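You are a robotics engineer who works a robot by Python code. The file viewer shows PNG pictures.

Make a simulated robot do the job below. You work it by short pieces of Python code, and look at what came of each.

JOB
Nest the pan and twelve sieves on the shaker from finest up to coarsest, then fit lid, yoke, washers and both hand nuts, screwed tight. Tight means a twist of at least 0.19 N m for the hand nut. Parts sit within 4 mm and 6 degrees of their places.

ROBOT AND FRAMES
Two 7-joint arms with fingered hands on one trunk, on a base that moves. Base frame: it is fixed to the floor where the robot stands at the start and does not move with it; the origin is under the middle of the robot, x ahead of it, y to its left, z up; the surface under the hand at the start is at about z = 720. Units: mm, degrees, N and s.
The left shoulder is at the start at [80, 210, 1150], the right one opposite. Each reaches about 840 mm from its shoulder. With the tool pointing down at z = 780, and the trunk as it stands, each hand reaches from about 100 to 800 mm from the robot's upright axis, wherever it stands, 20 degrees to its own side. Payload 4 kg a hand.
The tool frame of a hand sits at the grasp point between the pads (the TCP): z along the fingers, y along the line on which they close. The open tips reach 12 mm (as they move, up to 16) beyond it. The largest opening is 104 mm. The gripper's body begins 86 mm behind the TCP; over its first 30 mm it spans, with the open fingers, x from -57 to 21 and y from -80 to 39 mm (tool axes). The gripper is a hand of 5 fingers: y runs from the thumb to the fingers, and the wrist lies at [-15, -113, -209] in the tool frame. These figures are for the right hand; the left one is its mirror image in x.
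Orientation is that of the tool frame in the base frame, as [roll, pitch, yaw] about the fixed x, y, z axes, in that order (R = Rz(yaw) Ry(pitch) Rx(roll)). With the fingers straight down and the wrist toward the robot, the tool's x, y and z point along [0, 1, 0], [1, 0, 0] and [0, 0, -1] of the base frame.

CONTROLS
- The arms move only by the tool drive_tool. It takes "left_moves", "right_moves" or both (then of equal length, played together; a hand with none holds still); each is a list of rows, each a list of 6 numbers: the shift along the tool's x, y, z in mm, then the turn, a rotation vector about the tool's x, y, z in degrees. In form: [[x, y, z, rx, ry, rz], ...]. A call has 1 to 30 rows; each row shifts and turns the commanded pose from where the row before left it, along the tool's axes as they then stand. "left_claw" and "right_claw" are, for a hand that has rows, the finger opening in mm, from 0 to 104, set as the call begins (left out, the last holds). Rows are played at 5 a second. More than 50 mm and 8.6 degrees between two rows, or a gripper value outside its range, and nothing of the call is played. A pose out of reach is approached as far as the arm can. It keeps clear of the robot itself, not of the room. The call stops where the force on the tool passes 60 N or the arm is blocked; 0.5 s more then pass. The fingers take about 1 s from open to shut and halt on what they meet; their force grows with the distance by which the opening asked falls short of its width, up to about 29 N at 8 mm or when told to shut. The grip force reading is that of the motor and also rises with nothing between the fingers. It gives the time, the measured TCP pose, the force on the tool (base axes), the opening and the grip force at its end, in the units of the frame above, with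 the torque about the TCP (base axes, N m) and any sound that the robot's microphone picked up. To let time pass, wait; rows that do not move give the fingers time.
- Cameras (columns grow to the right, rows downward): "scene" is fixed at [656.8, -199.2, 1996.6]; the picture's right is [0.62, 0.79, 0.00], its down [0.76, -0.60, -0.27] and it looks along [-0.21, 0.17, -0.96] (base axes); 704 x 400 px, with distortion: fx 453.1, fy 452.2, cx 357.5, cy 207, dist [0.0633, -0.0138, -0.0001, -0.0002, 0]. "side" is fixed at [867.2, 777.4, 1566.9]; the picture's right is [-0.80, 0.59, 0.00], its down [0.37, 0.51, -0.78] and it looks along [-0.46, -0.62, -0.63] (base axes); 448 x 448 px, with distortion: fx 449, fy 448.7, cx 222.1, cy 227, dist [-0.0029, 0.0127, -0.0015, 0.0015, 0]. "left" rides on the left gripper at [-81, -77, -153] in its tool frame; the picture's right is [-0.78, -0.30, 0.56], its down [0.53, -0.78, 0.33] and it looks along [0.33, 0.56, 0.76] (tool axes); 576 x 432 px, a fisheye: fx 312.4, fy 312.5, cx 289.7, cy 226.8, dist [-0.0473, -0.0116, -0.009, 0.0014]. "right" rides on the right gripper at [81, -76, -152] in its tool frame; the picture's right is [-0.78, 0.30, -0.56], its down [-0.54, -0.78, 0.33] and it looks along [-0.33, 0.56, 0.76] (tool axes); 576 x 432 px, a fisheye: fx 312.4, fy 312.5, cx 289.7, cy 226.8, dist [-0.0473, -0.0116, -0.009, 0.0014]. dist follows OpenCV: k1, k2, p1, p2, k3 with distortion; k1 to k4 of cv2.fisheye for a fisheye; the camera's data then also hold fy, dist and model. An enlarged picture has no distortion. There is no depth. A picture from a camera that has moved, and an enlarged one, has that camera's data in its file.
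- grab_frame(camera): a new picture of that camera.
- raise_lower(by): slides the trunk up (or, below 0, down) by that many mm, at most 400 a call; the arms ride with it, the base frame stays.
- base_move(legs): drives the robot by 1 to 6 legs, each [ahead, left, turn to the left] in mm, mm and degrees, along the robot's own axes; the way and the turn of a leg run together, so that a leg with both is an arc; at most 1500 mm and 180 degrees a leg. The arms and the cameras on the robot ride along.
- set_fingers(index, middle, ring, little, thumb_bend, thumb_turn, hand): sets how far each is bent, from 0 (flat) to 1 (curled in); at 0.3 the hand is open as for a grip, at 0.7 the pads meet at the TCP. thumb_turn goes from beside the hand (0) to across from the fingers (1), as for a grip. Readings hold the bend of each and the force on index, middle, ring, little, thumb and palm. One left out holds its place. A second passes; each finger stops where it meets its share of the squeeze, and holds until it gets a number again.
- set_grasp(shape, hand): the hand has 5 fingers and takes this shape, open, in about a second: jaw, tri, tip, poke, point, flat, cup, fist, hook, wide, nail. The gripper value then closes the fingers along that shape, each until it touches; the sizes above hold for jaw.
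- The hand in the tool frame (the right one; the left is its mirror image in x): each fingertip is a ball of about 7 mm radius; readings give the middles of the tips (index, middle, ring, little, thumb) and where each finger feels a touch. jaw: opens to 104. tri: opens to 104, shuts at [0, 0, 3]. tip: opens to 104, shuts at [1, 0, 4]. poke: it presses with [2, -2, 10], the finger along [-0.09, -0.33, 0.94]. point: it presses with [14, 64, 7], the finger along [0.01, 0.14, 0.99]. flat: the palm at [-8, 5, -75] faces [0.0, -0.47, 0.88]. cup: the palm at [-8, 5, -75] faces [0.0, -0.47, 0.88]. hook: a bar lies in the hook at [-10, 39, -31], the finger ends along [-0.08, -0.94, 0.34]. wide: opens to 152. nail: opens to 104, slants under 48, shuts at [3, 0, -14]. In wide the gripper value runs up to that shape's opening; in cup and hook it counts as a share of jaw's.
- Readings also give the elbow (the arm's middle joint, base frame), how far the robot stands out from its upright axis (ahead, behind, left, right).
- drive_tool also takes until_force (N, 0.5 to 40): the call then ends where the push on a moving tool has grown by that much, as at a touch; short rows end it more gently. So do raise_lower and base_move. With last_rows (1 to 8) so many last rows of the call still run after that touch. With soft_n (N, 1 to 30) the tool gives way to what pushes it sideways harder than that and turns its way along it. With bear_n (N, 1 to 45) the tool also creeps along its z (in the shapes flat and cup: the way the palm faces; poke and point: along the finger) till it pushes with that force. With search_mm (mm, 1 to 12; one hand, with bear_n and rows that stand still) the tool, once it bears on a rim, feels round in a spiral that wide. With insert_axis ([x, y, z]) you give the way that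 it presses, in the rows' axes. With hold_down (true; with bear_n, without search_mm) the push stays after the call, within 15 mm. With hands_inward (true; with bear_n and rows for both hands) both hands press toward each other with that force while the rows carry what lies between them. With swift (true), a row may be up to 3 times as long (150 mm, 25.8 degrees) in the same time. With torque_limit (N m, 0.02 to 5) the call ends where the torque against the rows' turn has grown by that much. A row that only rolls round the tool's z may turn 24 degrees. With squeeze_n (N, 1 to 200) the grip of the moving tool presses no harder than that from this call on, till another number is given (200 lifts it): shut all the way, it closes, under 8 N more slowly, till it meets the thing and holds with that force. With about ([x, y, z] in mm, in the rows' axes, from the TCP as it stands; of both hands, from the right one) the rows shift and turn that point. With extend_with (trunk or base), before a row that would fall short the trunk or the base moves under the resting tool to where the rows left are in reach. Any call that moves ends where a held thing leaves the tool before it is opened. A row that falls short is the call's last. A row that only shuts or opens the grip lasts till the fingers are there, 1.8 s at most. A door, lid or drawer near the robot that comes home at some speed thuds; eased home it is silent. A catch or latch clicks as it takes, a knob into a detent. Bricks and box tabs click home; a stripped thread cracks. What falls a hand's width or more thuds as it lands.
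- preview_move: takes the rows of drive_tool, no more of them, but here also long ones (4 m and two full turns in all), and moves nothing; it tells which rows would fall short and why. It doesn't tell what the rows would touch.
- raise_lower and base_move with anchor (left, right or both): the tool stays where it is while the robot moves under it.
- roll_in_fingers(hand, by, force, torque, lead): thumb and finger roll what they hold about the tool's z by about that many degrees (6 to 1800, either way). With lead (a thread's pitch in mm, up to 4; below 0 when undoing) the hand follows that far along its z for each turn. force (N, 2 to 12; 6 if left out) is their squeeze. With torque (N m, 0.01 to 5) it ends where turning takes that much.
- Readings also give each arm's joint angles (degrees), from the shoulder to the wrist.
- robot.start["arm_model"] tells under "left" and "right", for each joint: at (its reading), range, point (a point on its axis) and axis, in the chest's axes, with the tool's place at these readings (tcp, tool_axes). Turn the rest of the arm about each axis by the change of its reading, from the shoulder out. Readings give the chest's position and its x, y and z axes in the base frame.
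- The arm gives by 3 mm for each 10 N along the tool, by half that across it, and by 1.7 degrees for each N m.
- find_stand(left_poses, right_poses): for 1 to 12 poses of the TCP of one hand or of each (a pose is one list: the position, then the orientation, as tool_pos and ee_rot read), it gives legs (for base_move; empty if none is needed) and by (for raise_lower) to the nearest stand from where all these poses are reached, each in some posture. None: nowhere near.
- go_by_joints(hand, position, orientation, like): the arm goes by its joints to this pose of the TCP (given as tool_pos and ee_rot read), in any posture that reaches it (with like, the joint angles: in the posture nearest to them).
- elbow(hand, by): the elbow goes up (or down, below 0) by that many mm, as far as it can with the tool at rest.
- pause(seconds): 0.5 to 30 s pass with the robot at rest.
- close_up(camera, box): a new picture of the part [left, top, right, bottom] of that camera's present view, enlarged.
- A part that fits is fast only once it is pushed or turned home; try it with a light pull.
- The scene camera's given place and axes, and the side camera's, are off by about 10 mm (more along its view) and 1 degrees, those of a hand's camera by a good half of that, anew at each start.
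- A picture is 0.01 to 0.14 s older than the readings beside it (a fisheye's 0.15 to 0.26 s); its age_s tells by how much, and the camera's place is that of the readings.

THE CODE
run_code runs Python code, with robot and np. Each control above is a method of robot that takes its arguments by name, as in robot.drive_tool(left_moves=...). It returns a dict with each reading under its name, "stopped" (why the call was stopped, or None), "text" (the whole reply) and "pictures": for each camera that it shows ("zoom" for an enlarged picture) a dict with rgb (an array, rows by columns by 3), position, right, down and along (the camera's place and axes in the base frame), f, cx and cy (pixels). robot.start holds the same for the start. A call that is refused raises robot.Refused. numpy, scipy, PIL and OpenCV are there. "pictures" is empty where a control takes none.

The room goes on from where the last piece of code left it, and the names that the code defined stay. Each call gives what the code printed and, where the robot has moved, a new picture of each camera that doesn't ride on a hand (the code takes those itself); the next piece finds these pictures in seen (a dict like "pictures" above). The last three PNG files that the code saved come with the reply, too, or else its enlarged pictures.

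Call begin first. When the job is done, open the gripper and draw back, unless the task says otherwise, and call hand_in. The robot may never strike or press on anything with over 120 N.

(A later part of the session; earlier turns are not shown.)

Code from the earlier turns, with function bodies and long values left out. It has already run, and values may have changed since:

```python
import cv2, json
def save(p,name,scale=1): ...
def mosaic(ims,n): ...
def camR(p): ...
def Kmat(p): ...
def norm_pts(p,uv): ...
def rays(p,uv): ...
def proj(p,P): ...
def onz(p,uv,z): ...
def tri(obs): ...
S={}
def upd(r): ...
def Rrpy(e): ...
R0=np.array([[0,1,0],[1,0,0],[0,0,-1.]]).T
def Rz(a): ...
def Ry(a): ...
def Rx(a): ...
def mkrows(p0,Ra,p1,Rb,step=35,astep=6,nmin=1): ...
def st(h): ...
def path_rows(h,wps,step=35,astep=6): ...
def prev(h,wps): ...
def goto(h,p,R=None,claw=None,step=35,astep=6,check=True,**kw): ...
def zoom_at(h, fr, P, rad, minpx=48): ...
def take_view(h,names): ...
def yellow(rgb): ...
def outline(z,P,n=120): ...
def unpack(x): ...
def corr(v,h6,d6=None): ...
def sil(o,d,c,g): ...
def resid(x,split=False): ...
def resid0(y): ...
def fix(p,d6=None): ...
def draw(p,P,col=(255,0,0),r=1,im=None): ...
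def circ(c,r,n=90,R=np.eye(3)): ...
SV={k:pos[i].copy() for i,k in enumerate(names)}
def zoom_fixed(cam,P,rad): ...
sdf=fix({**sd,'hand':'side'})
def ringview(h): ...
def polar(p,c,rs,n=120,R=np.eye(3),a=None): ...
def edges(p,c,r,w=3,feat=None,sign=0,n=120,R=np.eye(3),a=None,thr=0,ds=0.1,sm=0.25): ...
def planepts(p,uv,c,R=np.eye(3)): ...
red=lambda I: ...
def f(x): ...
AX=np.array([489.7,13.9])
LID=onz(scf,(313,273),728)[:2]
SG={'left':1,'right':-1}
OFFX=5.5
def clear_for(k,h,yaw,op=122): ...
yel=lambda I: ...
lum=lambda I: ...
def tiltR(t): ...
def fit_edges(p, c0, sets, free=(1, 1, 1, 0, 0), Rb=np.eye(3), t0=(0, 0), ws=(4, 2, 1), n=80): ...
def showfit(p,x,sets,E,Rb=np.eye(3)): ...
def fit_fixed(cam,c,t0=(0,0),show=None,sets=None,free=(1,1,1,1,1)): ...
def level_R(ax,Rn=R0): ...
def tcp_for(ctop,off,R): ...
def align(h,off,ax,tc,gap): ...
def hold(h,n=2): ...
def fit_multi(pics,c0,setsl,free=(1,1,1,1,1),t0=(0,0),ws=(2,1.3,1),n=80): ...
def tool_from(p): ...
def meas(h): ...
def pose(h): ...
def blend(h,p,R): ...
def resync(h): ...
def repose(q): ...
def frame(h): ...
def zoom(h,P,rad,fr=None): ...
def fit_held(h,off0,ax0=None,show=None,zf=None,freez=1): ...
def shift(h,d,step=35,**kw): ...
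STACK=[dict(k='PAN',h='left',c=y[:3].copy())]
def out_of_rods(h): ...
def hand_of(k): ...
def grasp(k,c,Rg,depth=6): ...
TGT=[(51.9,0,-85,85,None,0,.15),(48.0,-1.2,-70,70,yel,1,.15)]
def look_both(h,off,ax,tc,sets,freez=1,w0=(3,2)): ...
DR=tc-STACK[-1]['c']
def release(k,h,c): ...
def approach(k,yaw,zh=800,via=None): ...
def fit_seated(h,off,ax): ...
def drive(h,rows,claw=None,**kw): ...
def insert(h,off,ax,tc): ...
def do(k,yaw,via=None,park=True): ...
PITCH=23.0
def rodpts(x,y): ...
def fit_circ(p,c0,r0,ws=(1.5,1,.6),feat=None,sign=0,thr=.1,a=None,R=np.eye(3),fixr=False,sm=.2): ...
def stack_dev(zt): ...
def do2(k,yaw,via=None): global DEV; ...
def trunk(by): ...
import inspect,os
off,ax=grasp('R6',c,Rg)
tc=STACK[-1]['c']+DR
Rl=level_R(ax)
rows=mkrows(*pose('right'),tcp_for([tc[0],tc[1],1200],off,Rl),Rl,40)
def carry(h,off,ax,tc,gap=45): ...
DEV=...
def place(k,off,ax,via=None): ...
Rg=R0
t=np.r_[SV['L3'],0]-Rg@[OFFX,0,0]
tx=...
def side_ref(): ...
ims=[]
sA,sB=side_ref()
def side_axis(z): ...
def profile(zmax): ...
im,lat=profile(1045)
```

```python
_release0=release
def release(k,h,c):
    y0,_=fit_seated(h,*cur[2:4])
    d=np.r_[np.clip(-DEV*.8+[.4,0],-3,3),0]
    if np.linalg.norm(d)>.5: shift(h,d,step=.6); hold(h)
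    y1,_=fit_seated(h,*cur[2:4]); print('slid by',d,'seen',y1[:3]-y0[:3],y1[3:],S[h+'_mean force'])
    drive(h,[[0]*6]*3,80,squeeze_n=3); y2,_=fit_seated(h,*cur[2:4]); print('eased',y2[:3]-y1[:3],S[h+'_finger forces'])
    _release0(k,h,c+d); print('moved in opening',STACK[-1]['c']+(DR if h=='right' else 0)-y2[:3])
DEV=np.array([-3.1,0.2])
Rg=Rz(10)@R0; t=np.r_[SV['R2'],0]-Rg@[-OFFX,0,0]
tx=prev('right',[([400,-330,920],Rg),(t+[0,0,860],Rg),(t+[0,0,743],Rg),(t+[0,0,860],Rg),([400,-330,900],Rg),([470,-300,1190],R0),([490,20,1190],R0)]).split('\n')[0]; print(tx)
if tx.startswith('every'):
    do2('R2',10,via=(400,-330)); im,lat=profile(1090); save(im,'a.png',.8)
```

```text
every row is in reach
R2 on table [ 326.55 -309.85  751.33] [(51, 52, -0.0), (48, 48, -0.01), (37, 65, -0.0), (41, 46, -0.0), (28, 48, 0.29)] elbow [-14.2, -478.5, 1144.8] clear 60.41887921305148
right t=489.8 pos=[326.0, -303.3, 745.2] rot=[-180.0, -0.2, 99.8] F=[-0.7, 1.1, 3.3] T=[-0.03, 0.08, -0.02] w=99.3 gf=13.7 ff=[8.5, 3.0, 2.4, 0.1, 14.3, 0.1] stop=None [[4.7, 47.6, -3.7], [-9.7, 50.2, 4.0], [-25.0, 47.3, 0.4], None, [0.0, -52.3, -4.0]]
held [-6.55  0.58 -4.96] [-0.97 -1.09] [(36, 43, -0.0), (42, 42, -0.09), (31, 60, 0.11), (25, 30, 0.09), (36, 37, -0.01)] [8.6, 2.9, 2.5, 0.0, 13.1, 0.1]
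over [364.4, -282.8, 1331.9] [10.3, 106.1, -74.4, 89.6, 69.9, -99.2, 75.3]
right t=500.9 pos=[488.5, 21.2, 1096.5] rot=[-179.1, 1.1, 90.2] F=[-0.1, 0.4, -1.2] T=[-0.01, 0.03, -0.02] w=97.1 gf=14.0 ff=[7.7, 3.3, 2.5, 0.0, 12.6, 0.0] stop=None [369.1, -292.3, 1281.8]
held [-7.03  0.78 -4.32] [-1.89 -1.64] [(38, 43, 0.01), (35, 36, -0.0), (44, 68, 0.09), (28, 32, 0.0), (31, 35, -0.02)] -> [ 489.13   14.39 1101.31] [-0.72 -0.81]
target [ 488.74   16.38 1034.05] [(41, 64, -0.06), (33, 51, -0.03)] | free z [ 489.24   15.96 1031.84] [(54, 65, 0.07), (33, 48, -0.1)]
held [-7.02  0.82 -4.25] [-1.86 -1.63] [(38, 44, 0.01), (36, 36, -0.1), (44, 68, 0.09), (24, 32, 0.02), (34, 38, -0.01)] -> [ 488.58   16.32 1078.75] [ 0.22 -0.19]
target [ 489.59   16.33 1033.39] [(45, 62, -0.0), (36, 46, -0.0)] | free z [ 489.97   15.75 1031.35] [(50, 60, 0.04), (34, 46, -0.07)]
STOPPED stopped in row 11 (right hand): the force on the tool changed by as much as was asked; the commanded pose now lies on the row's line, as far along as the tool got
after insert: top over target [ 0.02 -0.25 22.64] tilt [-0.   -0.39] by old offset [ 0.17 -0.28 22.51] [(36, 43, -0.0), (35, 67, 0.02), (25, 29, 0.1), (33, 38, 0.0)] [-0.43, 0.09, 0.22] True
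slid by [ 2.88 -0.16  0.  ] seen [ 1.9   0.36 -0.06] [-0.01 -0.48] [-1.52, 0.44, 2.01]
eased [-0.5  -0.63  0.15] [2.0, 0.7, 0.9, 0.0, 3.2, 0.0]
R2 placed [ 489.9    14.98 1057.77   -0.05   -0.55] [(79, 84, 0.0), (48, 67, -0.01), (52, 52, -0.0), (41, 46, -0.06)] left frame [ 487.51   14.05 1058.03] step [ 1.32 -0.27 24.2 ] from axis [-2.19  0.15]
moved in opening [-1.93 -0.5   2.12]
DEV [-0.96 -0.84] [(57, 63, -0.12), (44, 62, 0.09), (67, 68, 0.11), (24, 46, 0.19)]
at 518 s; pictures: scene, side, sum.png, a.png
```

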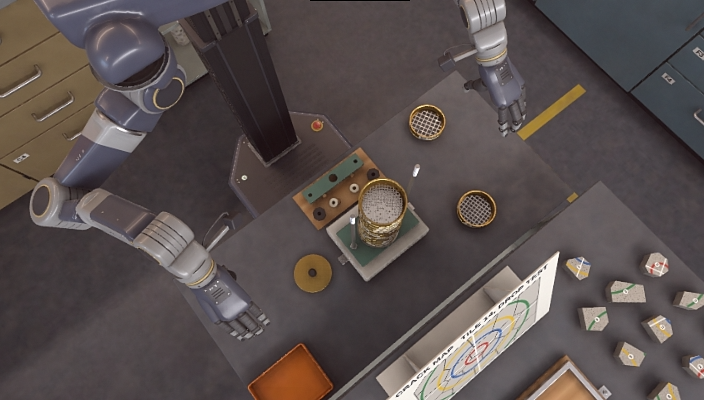

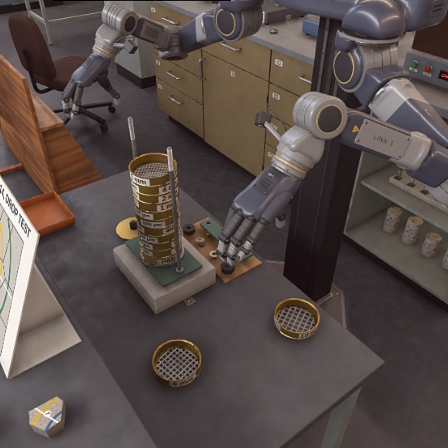

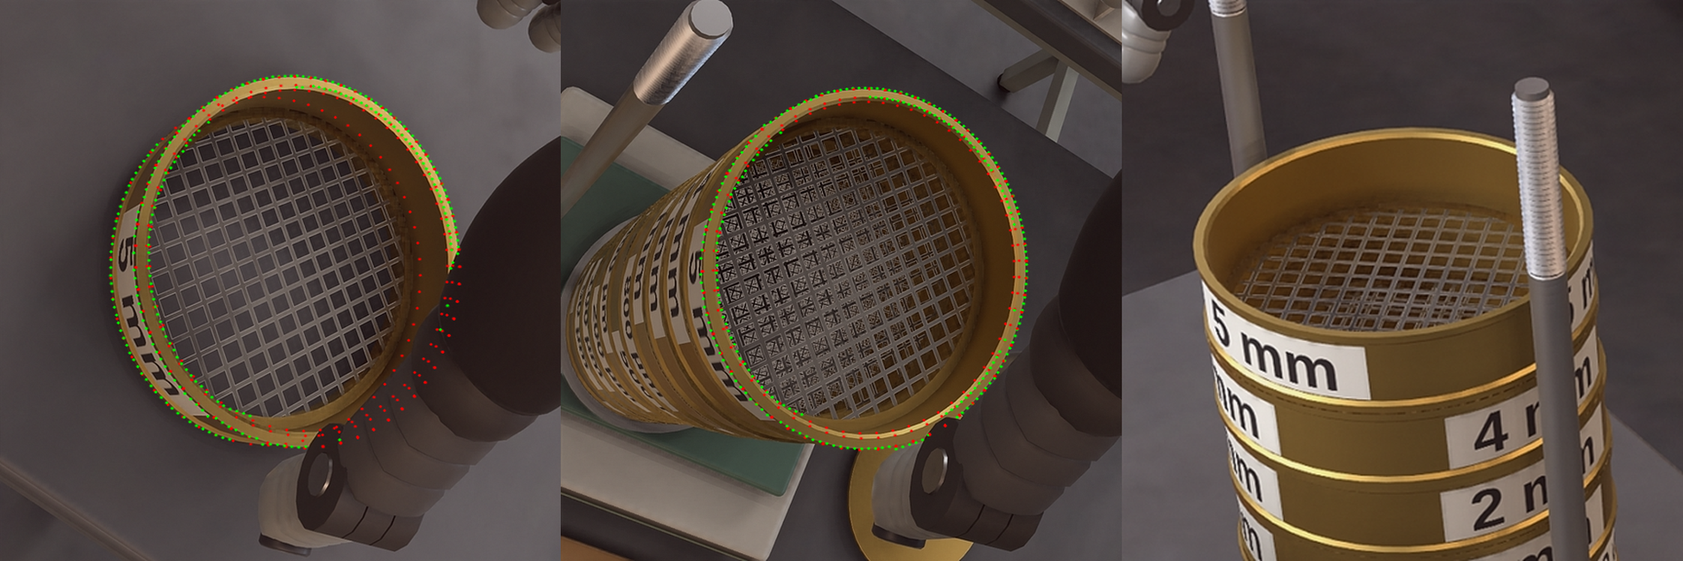

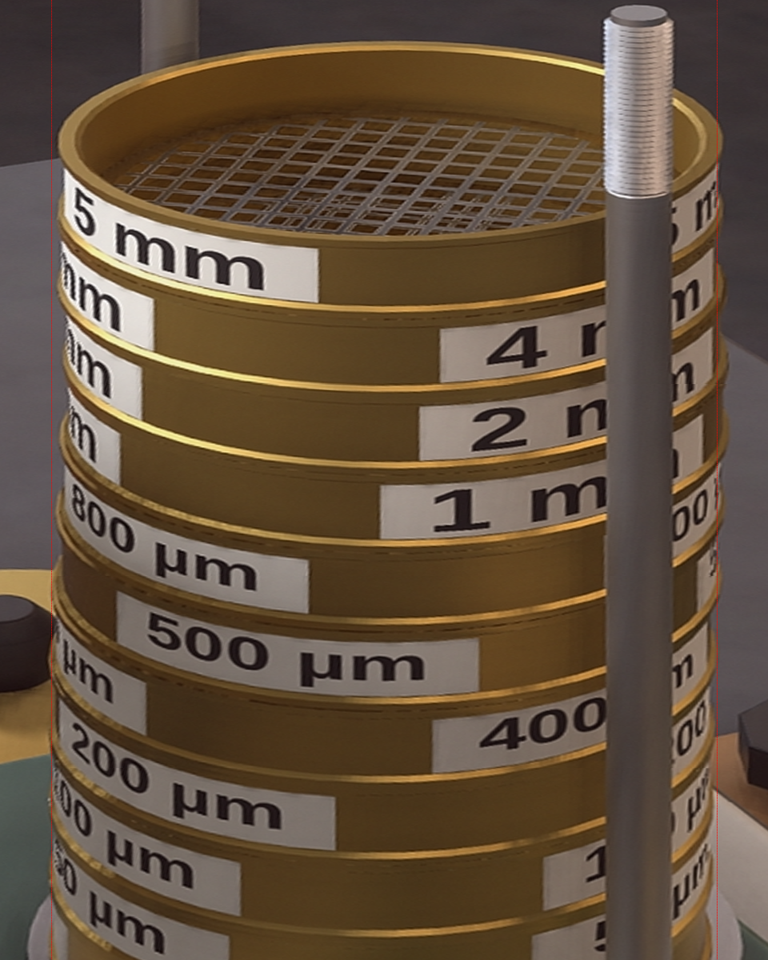

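```python
Rg=Rz(-10)@R0; t=np.r_[SV['L5'],0]-Rg@[OFFX,0,0]
tx=prev('left',[(t+[0,0,950],Rg),(t+[0,0,743],Rg),(t+[0,0,900],Rg),([470,300,1190],R0),([490,10,1190],R0)]).split('\n')[0]; print(tx)
if tx.startswith('every'): do2('L5',10)
```

```text
every row is in reach
L5 on table [613.25 274.38 750.1 ] [(88, 88, -0.0), (48, 48, -0.0), (54, 71, -0.0), (58, 58, -0.0), (15, 43, 0.3)] elbow [220.1, 398.8, 1058.1] clear 99
left t=526.5 pos=[611.4, 267.6, 745.4] rot=[-179.7, 0.2, 80.1] F=[-0.9, -0.3, 1.8] T=[0.06, 0.18, 0.06] w=96.4 gf=14.2 ff=[8.3, 3.5, 2.4, 0.0, 15.3, 0.0] stop=None [[-5.3, 45.5, 2.2], [10.8, 48.2, 4.0], [26.3, 45.0, 0.5], None, [0.3, -54.5, -2.7]]
held [ 7.04 -3.37 -3.83] [ 0.72 -2.15] [(28, 40, 0.01), (46, 46, -0.1), (53, 67, 0.03), (28, 30, 0.01), (38, 44, 0.11)] [8.2, 3.9, 3.0, 0.1, 13.9, 0.1]
over [355.8, 305.2, 1319.5] [15.6, 105.3, -70.9, 91.4, 71.4, -100.3, 71.6]
left t=535.7 pos=[490.8, 7.8, 1122.6] rot=[-177.7, -0.9, 90.3] F=[0.4, 0.8, -1.0] T=[-0.02, -0.04, 0.0] w=93.5 gf=13.6 ff=[8.0, 3.0, 2.3, 0.1, 12.0, 0.0] stop=None [358.3, 312.8, 1287.9]
held [ 7.52 -4.38 -3.59] [ 1.57 -2.55] [(33, 44, -0.09), (34, 34, -0.1), (53, 63, 0.02), (28, 28, 0.09), (34, 38, 0.09)] -> [ 486.39   14.77 1126.88] [-0.26  0.7 ]
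target [ 488.56   13.44 1058.03] [(42, 70, -0.08), (34, 44, 0.01)] | free z [ 488.78   13.95 1055.9 ] [(57, 69, -0.01), (36, 41, -0.01)]
held [ 7.51 -4.59 -3.46] [ 0.51 -2.28] [(33, 42, -0.05), (30, 33, -0.1), (50, 62, 0.05), (27, 30, 0.04), (35, 38, 0.06)] -> [ 488.35   13.51 1102.29] [ 0.24 -1.08]
target [ 488.76   13.63 1057.39] [(43, 70, -0.07), (34, 50, 0.02)] | free z [ 489.06   14.44 1054.46] [(48, 63, 0.02), (38, 47, -0.02)]
STOPPED stopped in row 11 (left hand): the force on the tool changed by as much as was asked; the commanded pose now lies on the row's line, as far along as the tool got
after insert: top over target [ 0.12  0.06 22.15] tilt [-0.42 -0.43] by old offset [ 0.57  0.09 22.06] [(29, 40, -0.08), (49, 63, 0.01), (29, 32, 0.08), (37, 41, 0.01)] [-0.31, -0.3, 1.19] True
slid by [1.17 0.67 0.  ] seen [ 1.06 -0.12  0.45] [-0.5  -0.42] [-1.01, -0.37, 1.57]
eased [ 0.08 -0.07 -0.04] [2.5, 0.4, 1.0, 0.0, 4.5, 0.0]
L5 placed [ 491.29   14.19 1079.9     0.15   -0.61] [(88, 88, 0.0), (63, 68, -0.09), (67, 67, -0.01), (33, 40, -0.0)] left frame [ 491.35   14.12 1080.26] step [ 3.85  0.07 22.23] from axis [1.65 0.22]
moved in opening [0.81 0.12 0.31]
DEV [ 1.49 -0.81] [(59, 66, -0.12), (23, 64, 0.23), (65, 69, 0.09), (26, 48, 0.17)]
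at 551 s; pictures: scene, side, sum.png
```

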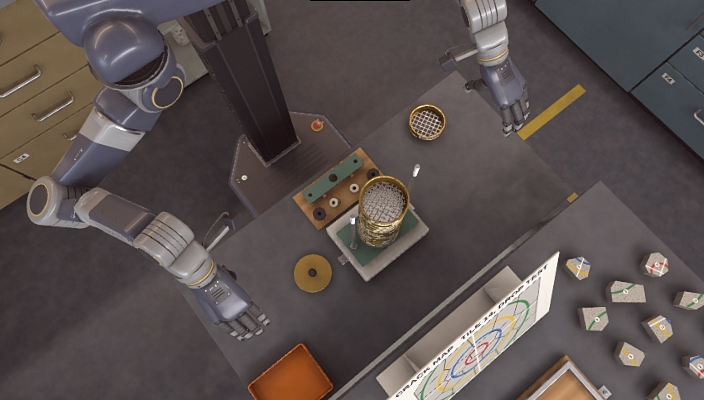

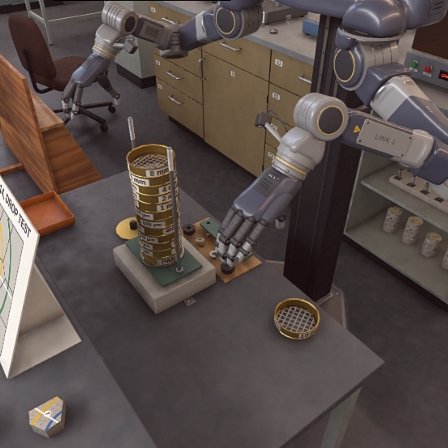

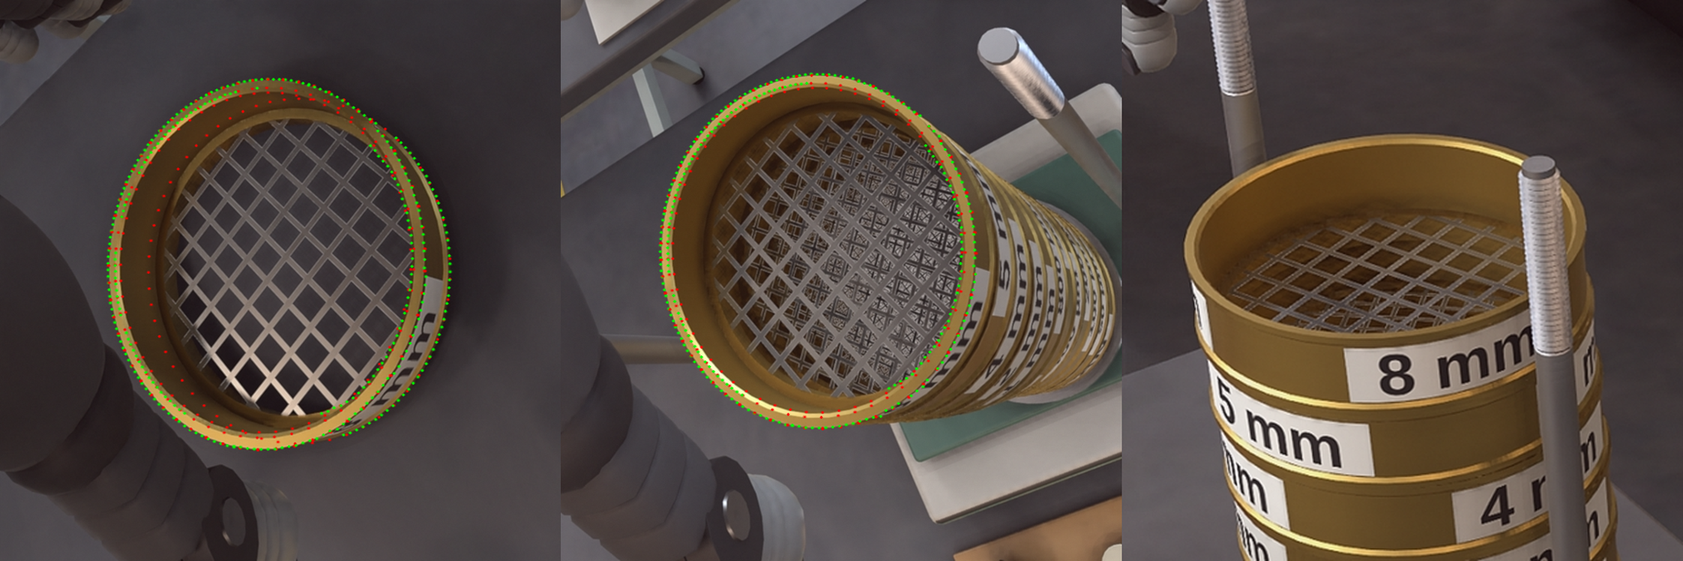

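```python
def release(k,h,c):
    d=np.r_[np.clip(-DEV*.35,-3,3),0]
    if np.linalg.norm(d)>.3: shift(h,d,step=.6); hold(h)
    drive(h,[[0]*6]*3,80,squeeze_n=3); _release0(k,h,c+d)
Rg=Rz(-10)@R0; t=np.r_[SV['L2'],0]-Rg@[OFFX,0,0]
tx=prev('left',[([400,340,920],Rg),(t+[0,0,860],Rg),(t+[0,0,743],Rg),(t+[0,0,860],Rg),([400,340,900],Rg),([470,300,1190],R0),([490,10,1190],R0)]).split('\n')[0]; print(tx)
if tx.startswith('every'):
    do2('L2',10,via=(400,340)); im,lat=profile(1140); save(im,'a.png',.8)
```

```text
every row is in reach
L2 on table [324.25 339.17 750.68] [(88, 88, 0.01), (48, 48, -0.0), (55, 70, -0.0), (71, 71, 0.01), (16, 46, 0.3)] elbow [-19.0, 480.1, 1159.4] clear 99
left t=558.9 pos=[322.9, 333.6, 746.1] rot=[-179.9, 0.0, 79.9] F=[1.0, -0.8, 1.4] T=[-0.04, 0.02, -0.03] w=98.6 gf=14.2 ff=[8.3, 5.7, 1.6, 0.0, 14.2, 0.0] stop=None [[-5.7, 50.1, -3.3], [10.9, 50.7, 4.0], [24.9, 46.1, 1.3], None, [0.2, -50.4, -3.0]]
held [ 6.42 -0.56 -3.4 ] [-1.77 -1.42] [(18, 29, -0.21), (44, 44, -0.09), (50, 54, 0.09), (30, 32, -0.0), (31, 44, -0.0)] [8.1, 5.5, 1.7, 0.0, 14.4, 0.0]
over [346.6, 319.8, 1326.8] [18.5, 106.1, -72.2, 93.4, 73.1, -95.8, 73.9]
left t=569.2 pos=[493.3, 8.0, 1144.9] rot=[-178.6, 1.6, 89.9] F=[0.1, 0.3, 0.1] T=[-0.01, -0.03, -0.04] w=98.7 gf=13.6 ff=[7.9, 4.6, 1.7, 0.0, 13.9, 0.1] stop=None [352.1, 322.5, 1305.7]
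held [ 6.84 -0.85 -3.04] [-3.72 -1.17] [(20, 28, 0.09), (30, 31, -0.02), (50, 53, 0.08), (28, 31, -0.0), (33, 37, -0.01)] -> [ 492.2    15.   1147.82] [ 0.24 -2.07]
target [ 491.29   14.06 1080.26] [(54, 66, -0.0), (32, 44, -0.03)] | free z [ 491.47   14.14 1079.45] [(57, 68, 0.01), (33, 40, -0.03)]
held [ 6.93 -0.83 -3.16] [-2.97 -1.29] [(19, 23, 0.0), (27, 29, -0.09), (48, 54, 0.1), (28, 30, -0.01), (33, 39, -0.03)] -> [ 491.13   14.45 1124.98] [-0.05  0.73]
target [ 491.06   14.57 1080.02] [(40, 57, -0.01), (37, 43, 0.01)] | free z [ 491.14   14.61 1079.69] [(36, 60, -0.03), (37, 41, 0.02)]
STOPPED stopped in row 11 (left hand): the force on the tool changed by as much as was asked; the commanded pose now lies on the row's line, as far along as the tool got
after insert: top over target [ 0.16 -0.26 23.  ] tilt [-0.64  0.39] by old offset [-0.11 -0.45 22.26] [(18, 25, -0.0), (41, 56, 0.12), (31, 34, 0.01), (36, 40, -0.08)] [-0.34, -0.49, 0.55] True
L2 placed [ 488.5    14.48 1102.88    0.27   -0.57] [(88, 88, -0.0), (54, 69, -0.01), (59, 61, 0.0), (32, 39, -0.02)] left frame [ 488.57   14.48 1103.22] step [-2.78  0.36 22.95] from axis [-1.13  0.58]
DEV [-0.98 -0.6 ] [(69, 71, -0.08), (20, 68, 0.2), (61, 70, 0.1), (33, 49, 0.0)]
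at 586 s; pictures: scene, side, sum.png, a.png
```

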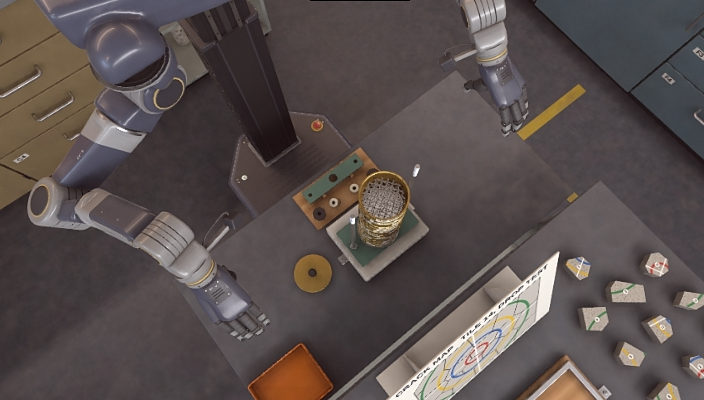

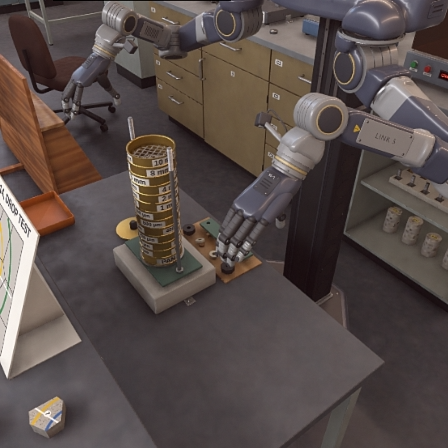

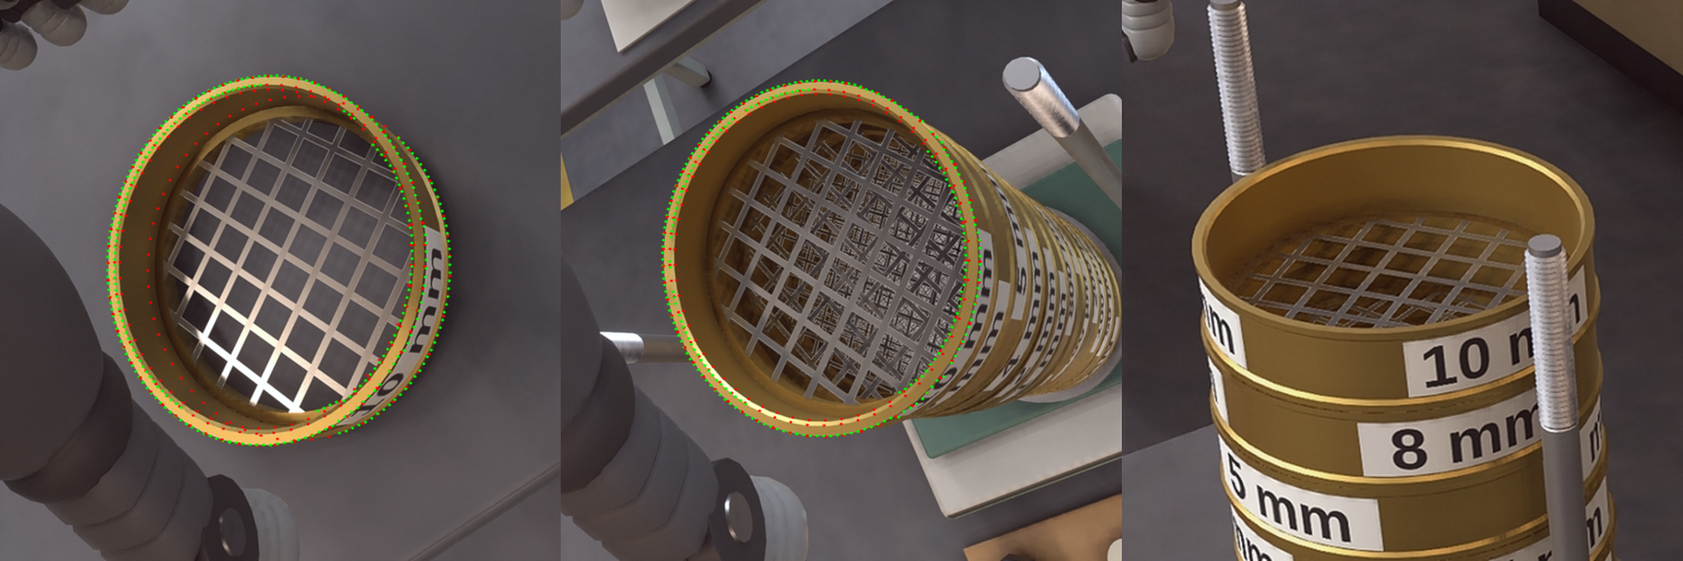

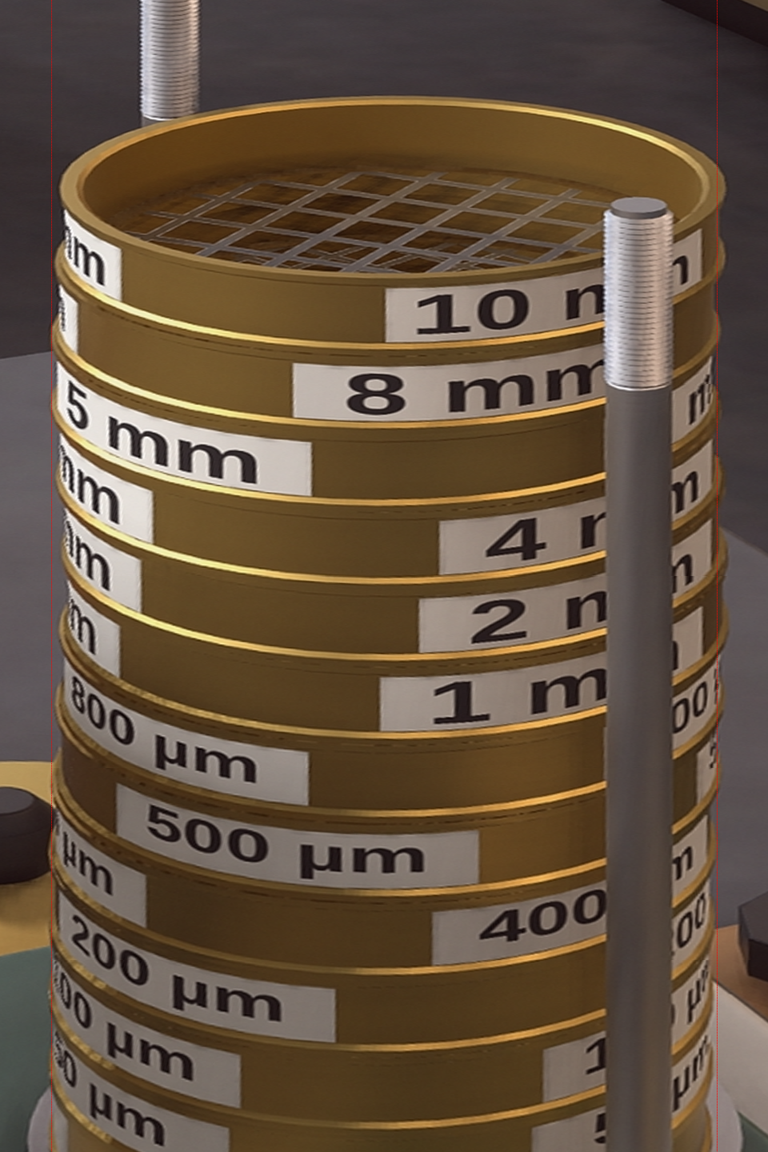

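```python
upd(robot.set_grasp(shape='tri',hand='right')); resync('right')
Rg=Rz(15)@R0; lv=[]
for p,R in(([520,-290,850],Rz(15)@R0),([470,-194,830],Rz(15)@R0)):
    goto('right',p,R,claw=45); hold('right'); lv.append(zoom('right',np.r_[LID,732],58))
print(S['right_fingertips'],S['right_elbow'])
res=[]
for z in lv:
    c,r,n=fit_circ(z,np.r_[LID,728],52,ws=(6,3,1),feat=yel,sign=-1,thr=.15); print(c,r,n); res.append(c)
save(np.hstack([draw(z,circ(c,52),r=.7) for z,c in zip(lv,res)]),'a.png',1.5)
save(zoom_fixed('side',np.r_[LID,735],60),'b.png',1.5)
```

```text
[[9.0, 29.1, 3.9], [-9.3, 29.5, 4.5], [-24.7, -7.1, -55.3], [-36.6, -8.1, -62.0], [-0.3, -30.6, 2.8]] [104.7, -392.2, 1005.5]
[ 471.26 -193.07  728.  ] 52.63872940505049 (72, 72)
[ 471.26 -194.23  728.  ] 52.52221827127264 (64, 65)
at 591 s; pictures: scene, side, a.png, b.png
```

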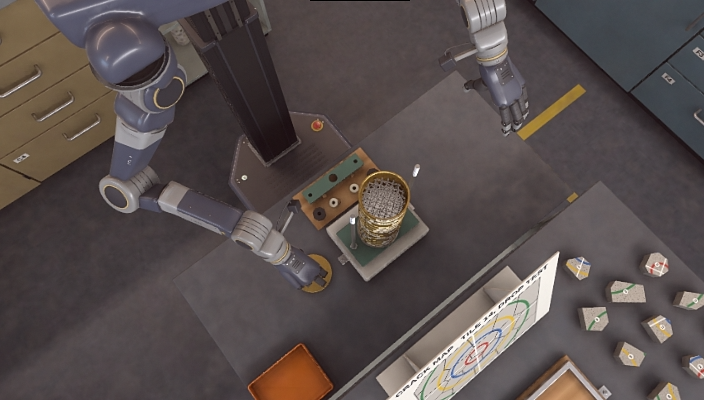

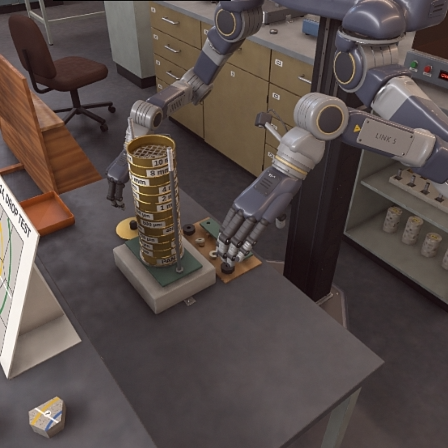

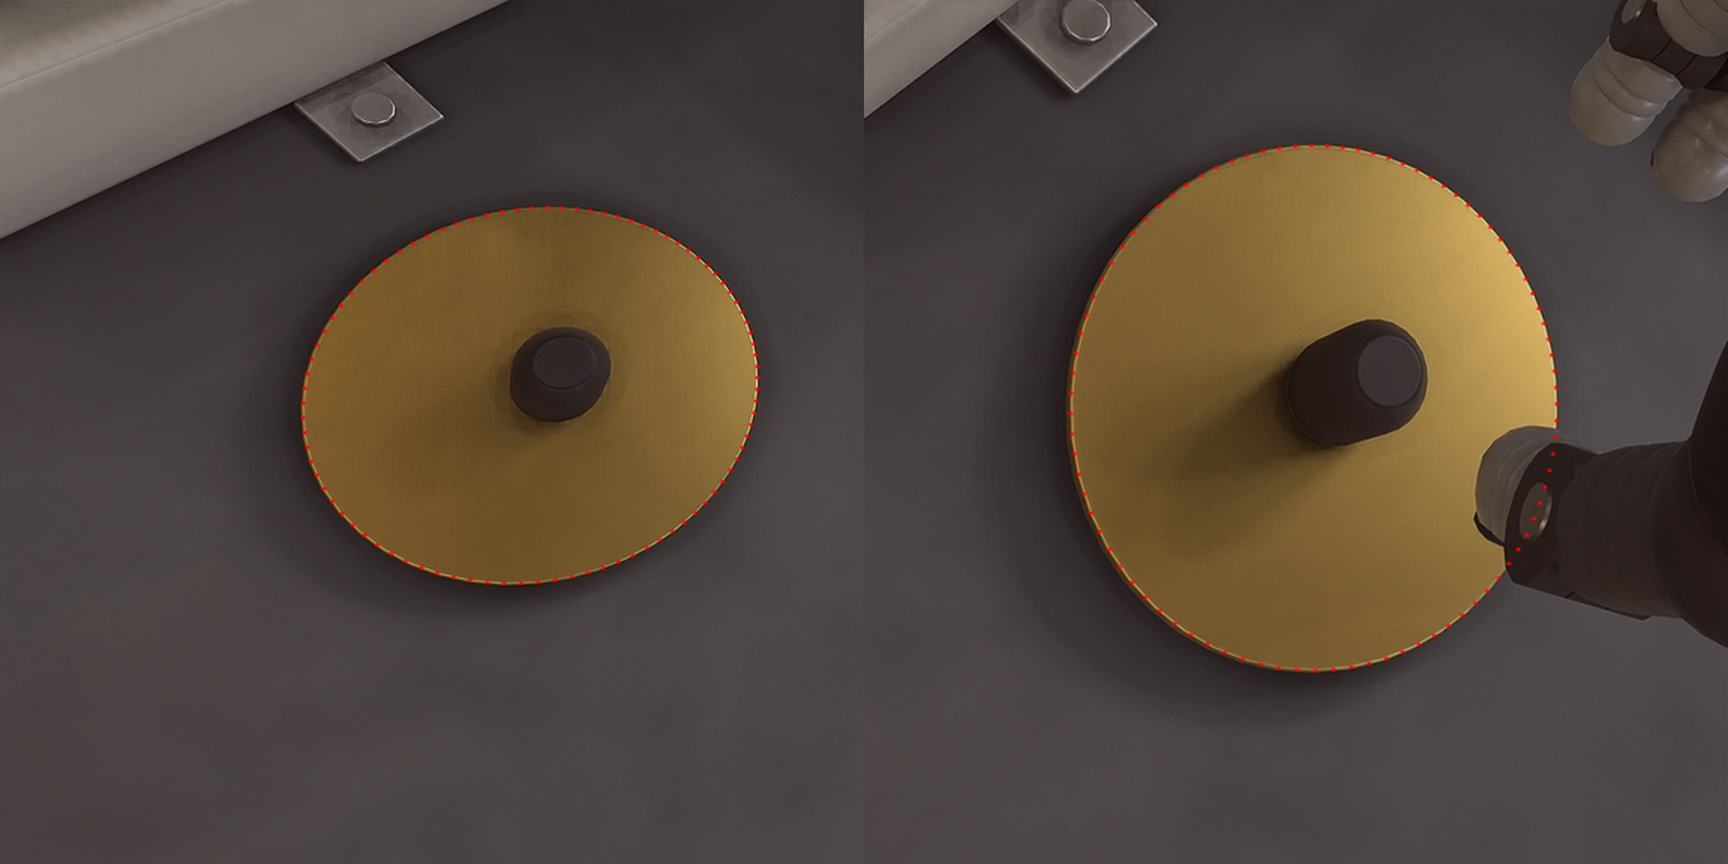

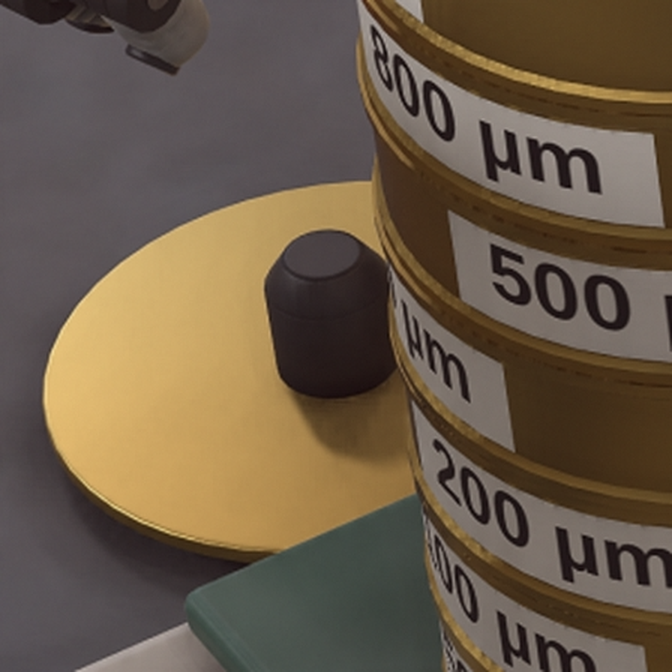

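```python
print('knob top',tri([(lv[0],(562/1.5,361/1.5)),(lv[1],(526/1.5,369/1.5))]))
LIDS=[(52.0,0,70,290,yel,-1,.15),(52.0,-2,-60,60,yel,-1,.15)]
x,info,E=fit_edges(lv[1],[471.2,-194,730],LIDS,ws=(2,1)); print(x,info)
c=x[:3]; h='right'
tcp=c+[0,0,14]-Rg@[0,1,0]
goto(h,tcp+[0,0,35],Rg,claw=45); r=goto(h,tcp,Rg,until_force=4); print(st(h))
drive(h,[[0]*6]*3,0,squeeze_n=14); print(st(h),S.get(h+'_touch'),S['right_fingertips'])
drive(h,[[0,0,-8,0,0,0]]*2+[[0,0,-22,0,0,0]]*2+[[0]*6]*2); print(st(h))
def fit_lid(off0,ax0=(0,0,-1),show='held.png',zf=None):
    fr=frame(h); p,R=pose(h); z=zf or zoom(h,p+R@off0,56,fr)
    v=np.cross([0,0,1.],R@np.array(ax0,float)); t0=np.degrees(v[:2])
    y,info,E=fit_edges(z,p+R@off0,LIDS,free=(1,1,0,0,0),t0=t0,ws=(5,3,2))
    y,info,E=fit_edges(z,y[:3],LIDS,free=(1,1,1,1,1),t0=t0,ws=(2,1.5,1))
    save(showfit(z,y,LIDS,E),show,1.5)
    return (y[:3]-p)@R,tiltR(y[3:])[:,2]@R,info
off,ax,info=fit_lid(np.array([0,1,14.])); print(off,np.degrees(ax[:2]),info)
```

```text
knob top (array([ 470.17, -193.33,  756.28]), array([0.16, 0.16]))
[ 470.6  -193.87  730.12    0.      0.  ] [(82, 82, 0.0), (53, 53, 0.0)]
right t=594.0 pos=[471.4, -195.4, 746.0] rot=[-179.9, 0.5, 105.0] F=[-0.3, -0.7, -0.2] T=[0.0, 0.01, -0.02] w=45.0 gf=0.1 ff=[0.1, 0.1, 0.0, 0.0, 0.1, 0.1] stop=None
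right t=596.1 pos=[471.3, -195.4, 745.7] rot=[180.0, 0.5, 105.0] F=[0.0, 0.6, 0.0] T=[0.04, 0.0, -0.02] w=14.5 gf=14.7 ff=[6.6, 6.1, 0.0, 0.1, 13.3, 0.0] stop=None [[6.3, 8.4, 4.7], [-6.6, 9.0, 4.6], None, None, [0.3, -10.8, 3.4]] [[8.3, 11.6, 3.8], [-9.6, 12.5, 3.8], [-24.5, -7.0, -61.1], [-35.9, -8.4, -66.5], [0.3, -15.9, 2.7]]
right t=597.4 pos=[469.6, -193.9, 805.9] rot=[-179.9, 0.5, 105.0] F=[-0.8, 0.5, -0.7] T=[0.01, 0.01, -0.02] w=13.2 gf=14.4 ff=[6.2, 6.2, 0.0, 0.1, 12.9, 0.0] stop=None
[-0.    1.65 15.71] [0.17 0.58] [(46, 47, 0.0), (53, 53, -0.0)]
at 597 s; pictures: scene, side, held.png
```

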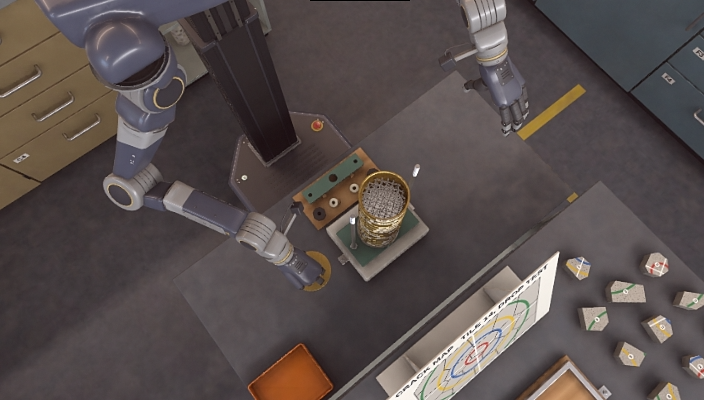

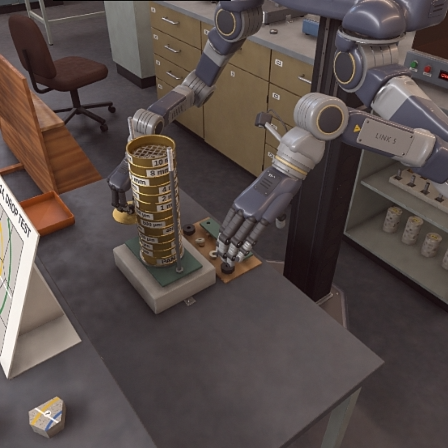

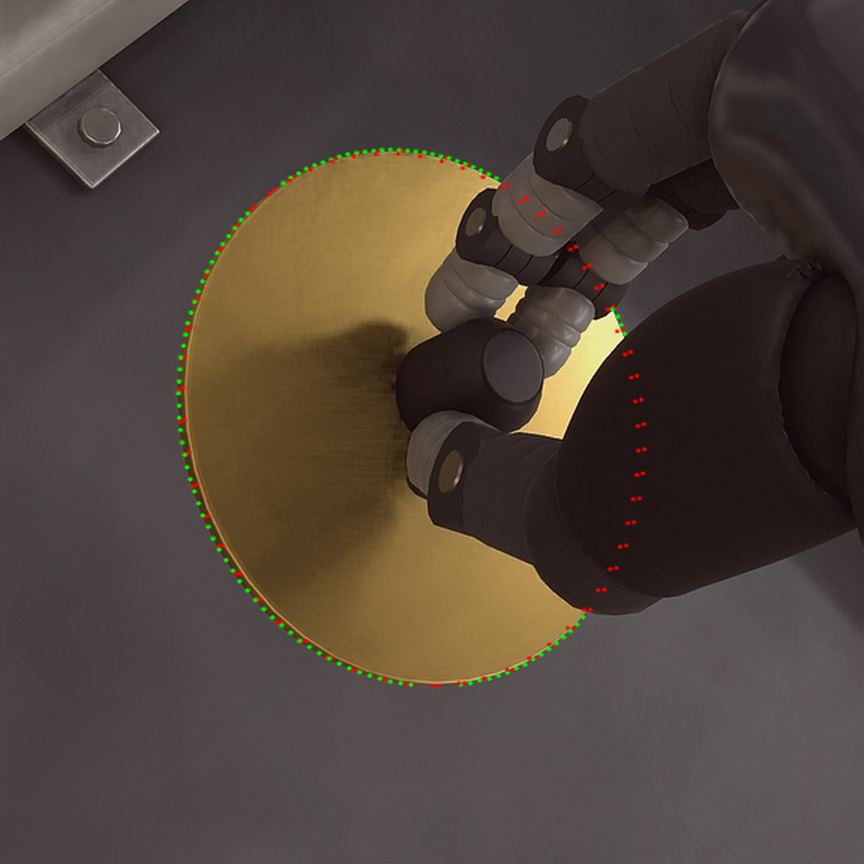

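```python
tc=STACK[-1]['c']+DR; Rl=level_R(ax)
goto(h,[470,-280,900],Rg); goto(h,[470,-300,1200],Rl,step=40)
off,ax,info=fit_lid(off,ax); print(off,np.degrees(ax[:2]),info); Rl=level_R(ax)
goto(h,tcp_for([tc[0],tc[1],1185],off,Rl),Rl); goto(h,tcp_for([tc[0],tc[1],tc[2]+55],off,Rl),Rl,step=20); hold(h)
def lid_look(tc):
    global off,ax
    fr=frame(h); p,R=pose(h); z=zoom(h,(p+R@off+tc)/2,60,fr)
    o,a,info=fit_lid(off,ax,zf=z); print('lid',o,np.degrees(a[:2]),info,p+R@o)
    x,i2,E=fit_edges(z,tc,TGT,free=(1,1,0,0,0),ws=(2,1.3,1)); xf,i3,_=fit_edges(z,x[:3],TGT,ws=(1,.8)); print('target',x[:3],i2,xf[:3])
    save(showfit(z,x,TGT,E),'tgt.png',1.5); return x[:3],xf[:3]
t1,t2=lid_look(tc); print(st(h))
```

```text
[ 0.18  1.15 15.05] [0.07 1.42] [(44, 45, 0.0), (34, 50, 0.01)]
lid [ 0.09  1.33 15.47] [-0.26  0.08] [(36, 37, 0.01), (44, 49, 0.0)] [ 491.36   14.75 1158.  ]
target [ 489.61   15.87 1103.43] [(50, 69, -0.0), (25, 45, -0.09)] [ 489.76   15.64 1102.49]
right t=605.7 pos=[489.6, 14.3, 1173.7] rot=[178.3, -0.1, 90.0] F=[-0.4, 0.6, -1.9] T=[0.0, 0.02, -0.01] w=12.1 gf=13.6 ff=[7.4, 7.2, 0.0, 0.1, 13.2, 0.0] stop=None
at 606 s; pictures: scene, side, held.png, tgt.png
```

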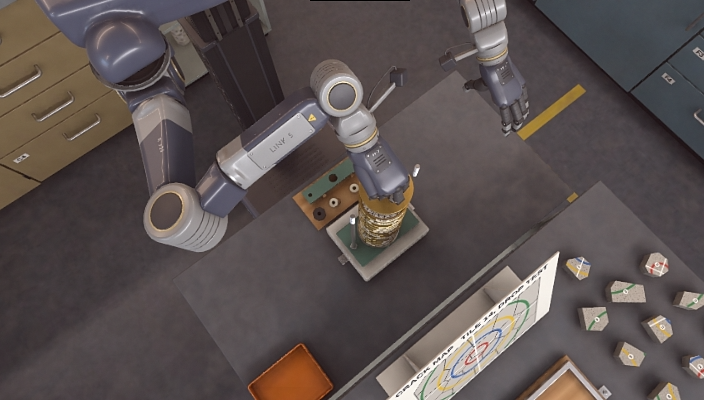

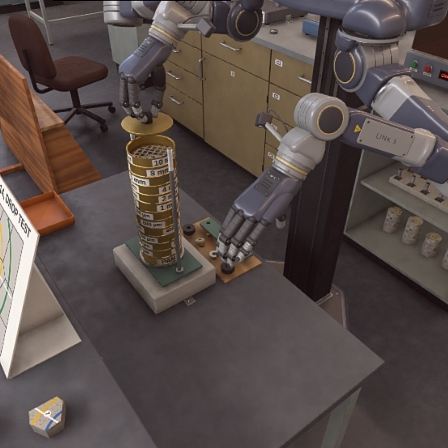

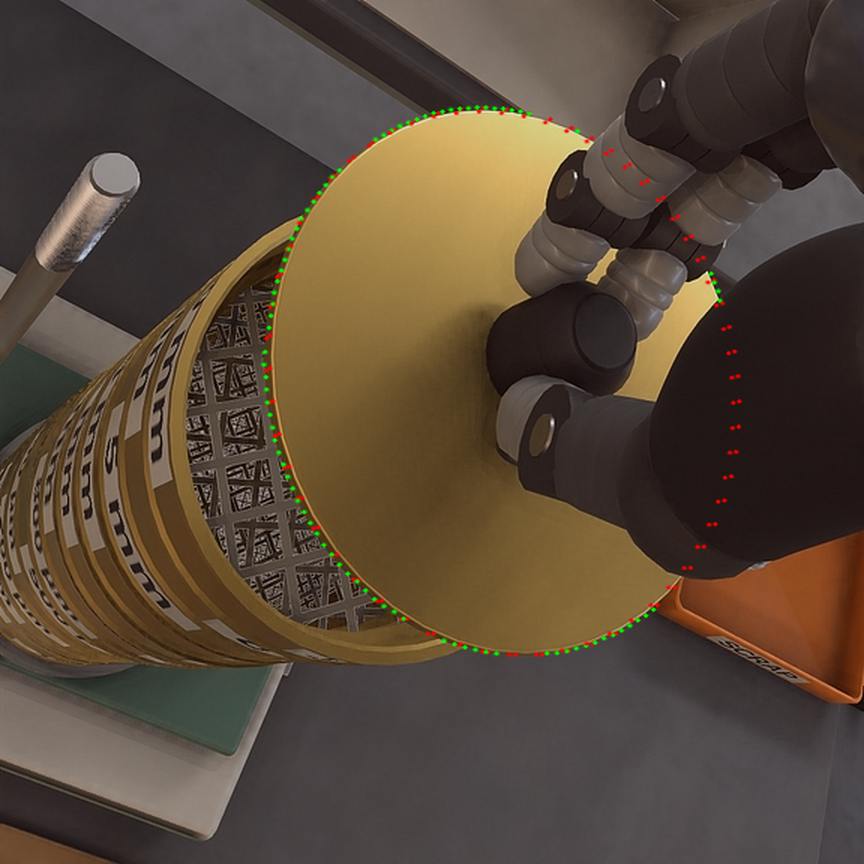

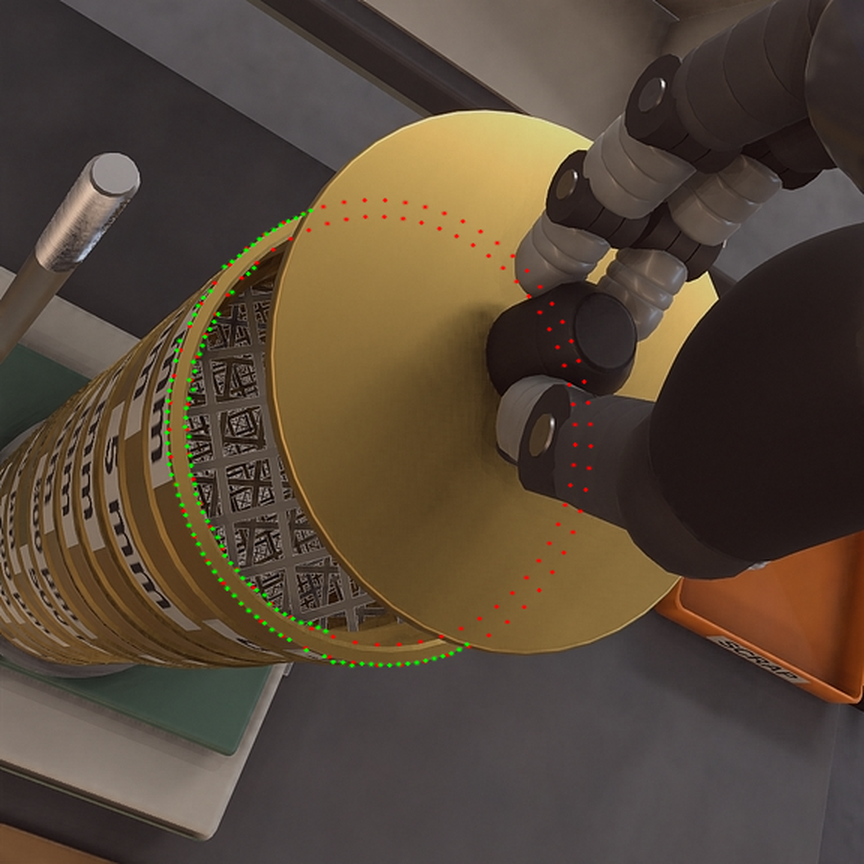

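```python
off=np.array([.05,1.45,15.55]); ax=np.array([0,np.radians(.3),-1]); ax/=np.linalg.norm(ax)
rodv=[zoom('right',[490,97,1135],22)]
t=(t1+t2)/2; align(h,off,ax,t,28); hold(h)
t1,t2=lid_look(t); rodv.append(zoom('right',[490,97,1135],22))
t=.7*t1+.3*t; t[:2]+=[.5,.2]
align(h,off,ax,t,14); r=shift(h,[0,0,-16],step=1.5,until_force=4); hold(h)
p,R=pose(h); print('lid top over rim',p+R@off-t,S['right_mean force'])
save(zoom_fixed('side',np.r_[AX+2,1105],70),'a.png',2)
```

```text
lid [ 0.12  1.31 15.5 ] [-0.31 -0.05] [(46, 47, 0.01), (39, 47, -0.03)] [ 489.12   15.65 1131.16]
target [ 490.51   15.82 1102.96] [(31, 56, -0.09), (34, 45, 0.0)] [ 490.75   15.7  1102.04]
STOPPED stopped in row 11 (right hand): the force on the tool changed by as much as was asked; the commanded pose now lies on the row's line, as far along as the tool got
lid top over rim [ 0.18 -0.39  1.9 ] [-0.25, -0.3, 0.27]
at 611 s; pictures: scene, side, held.png, tgt.png, a.png
```

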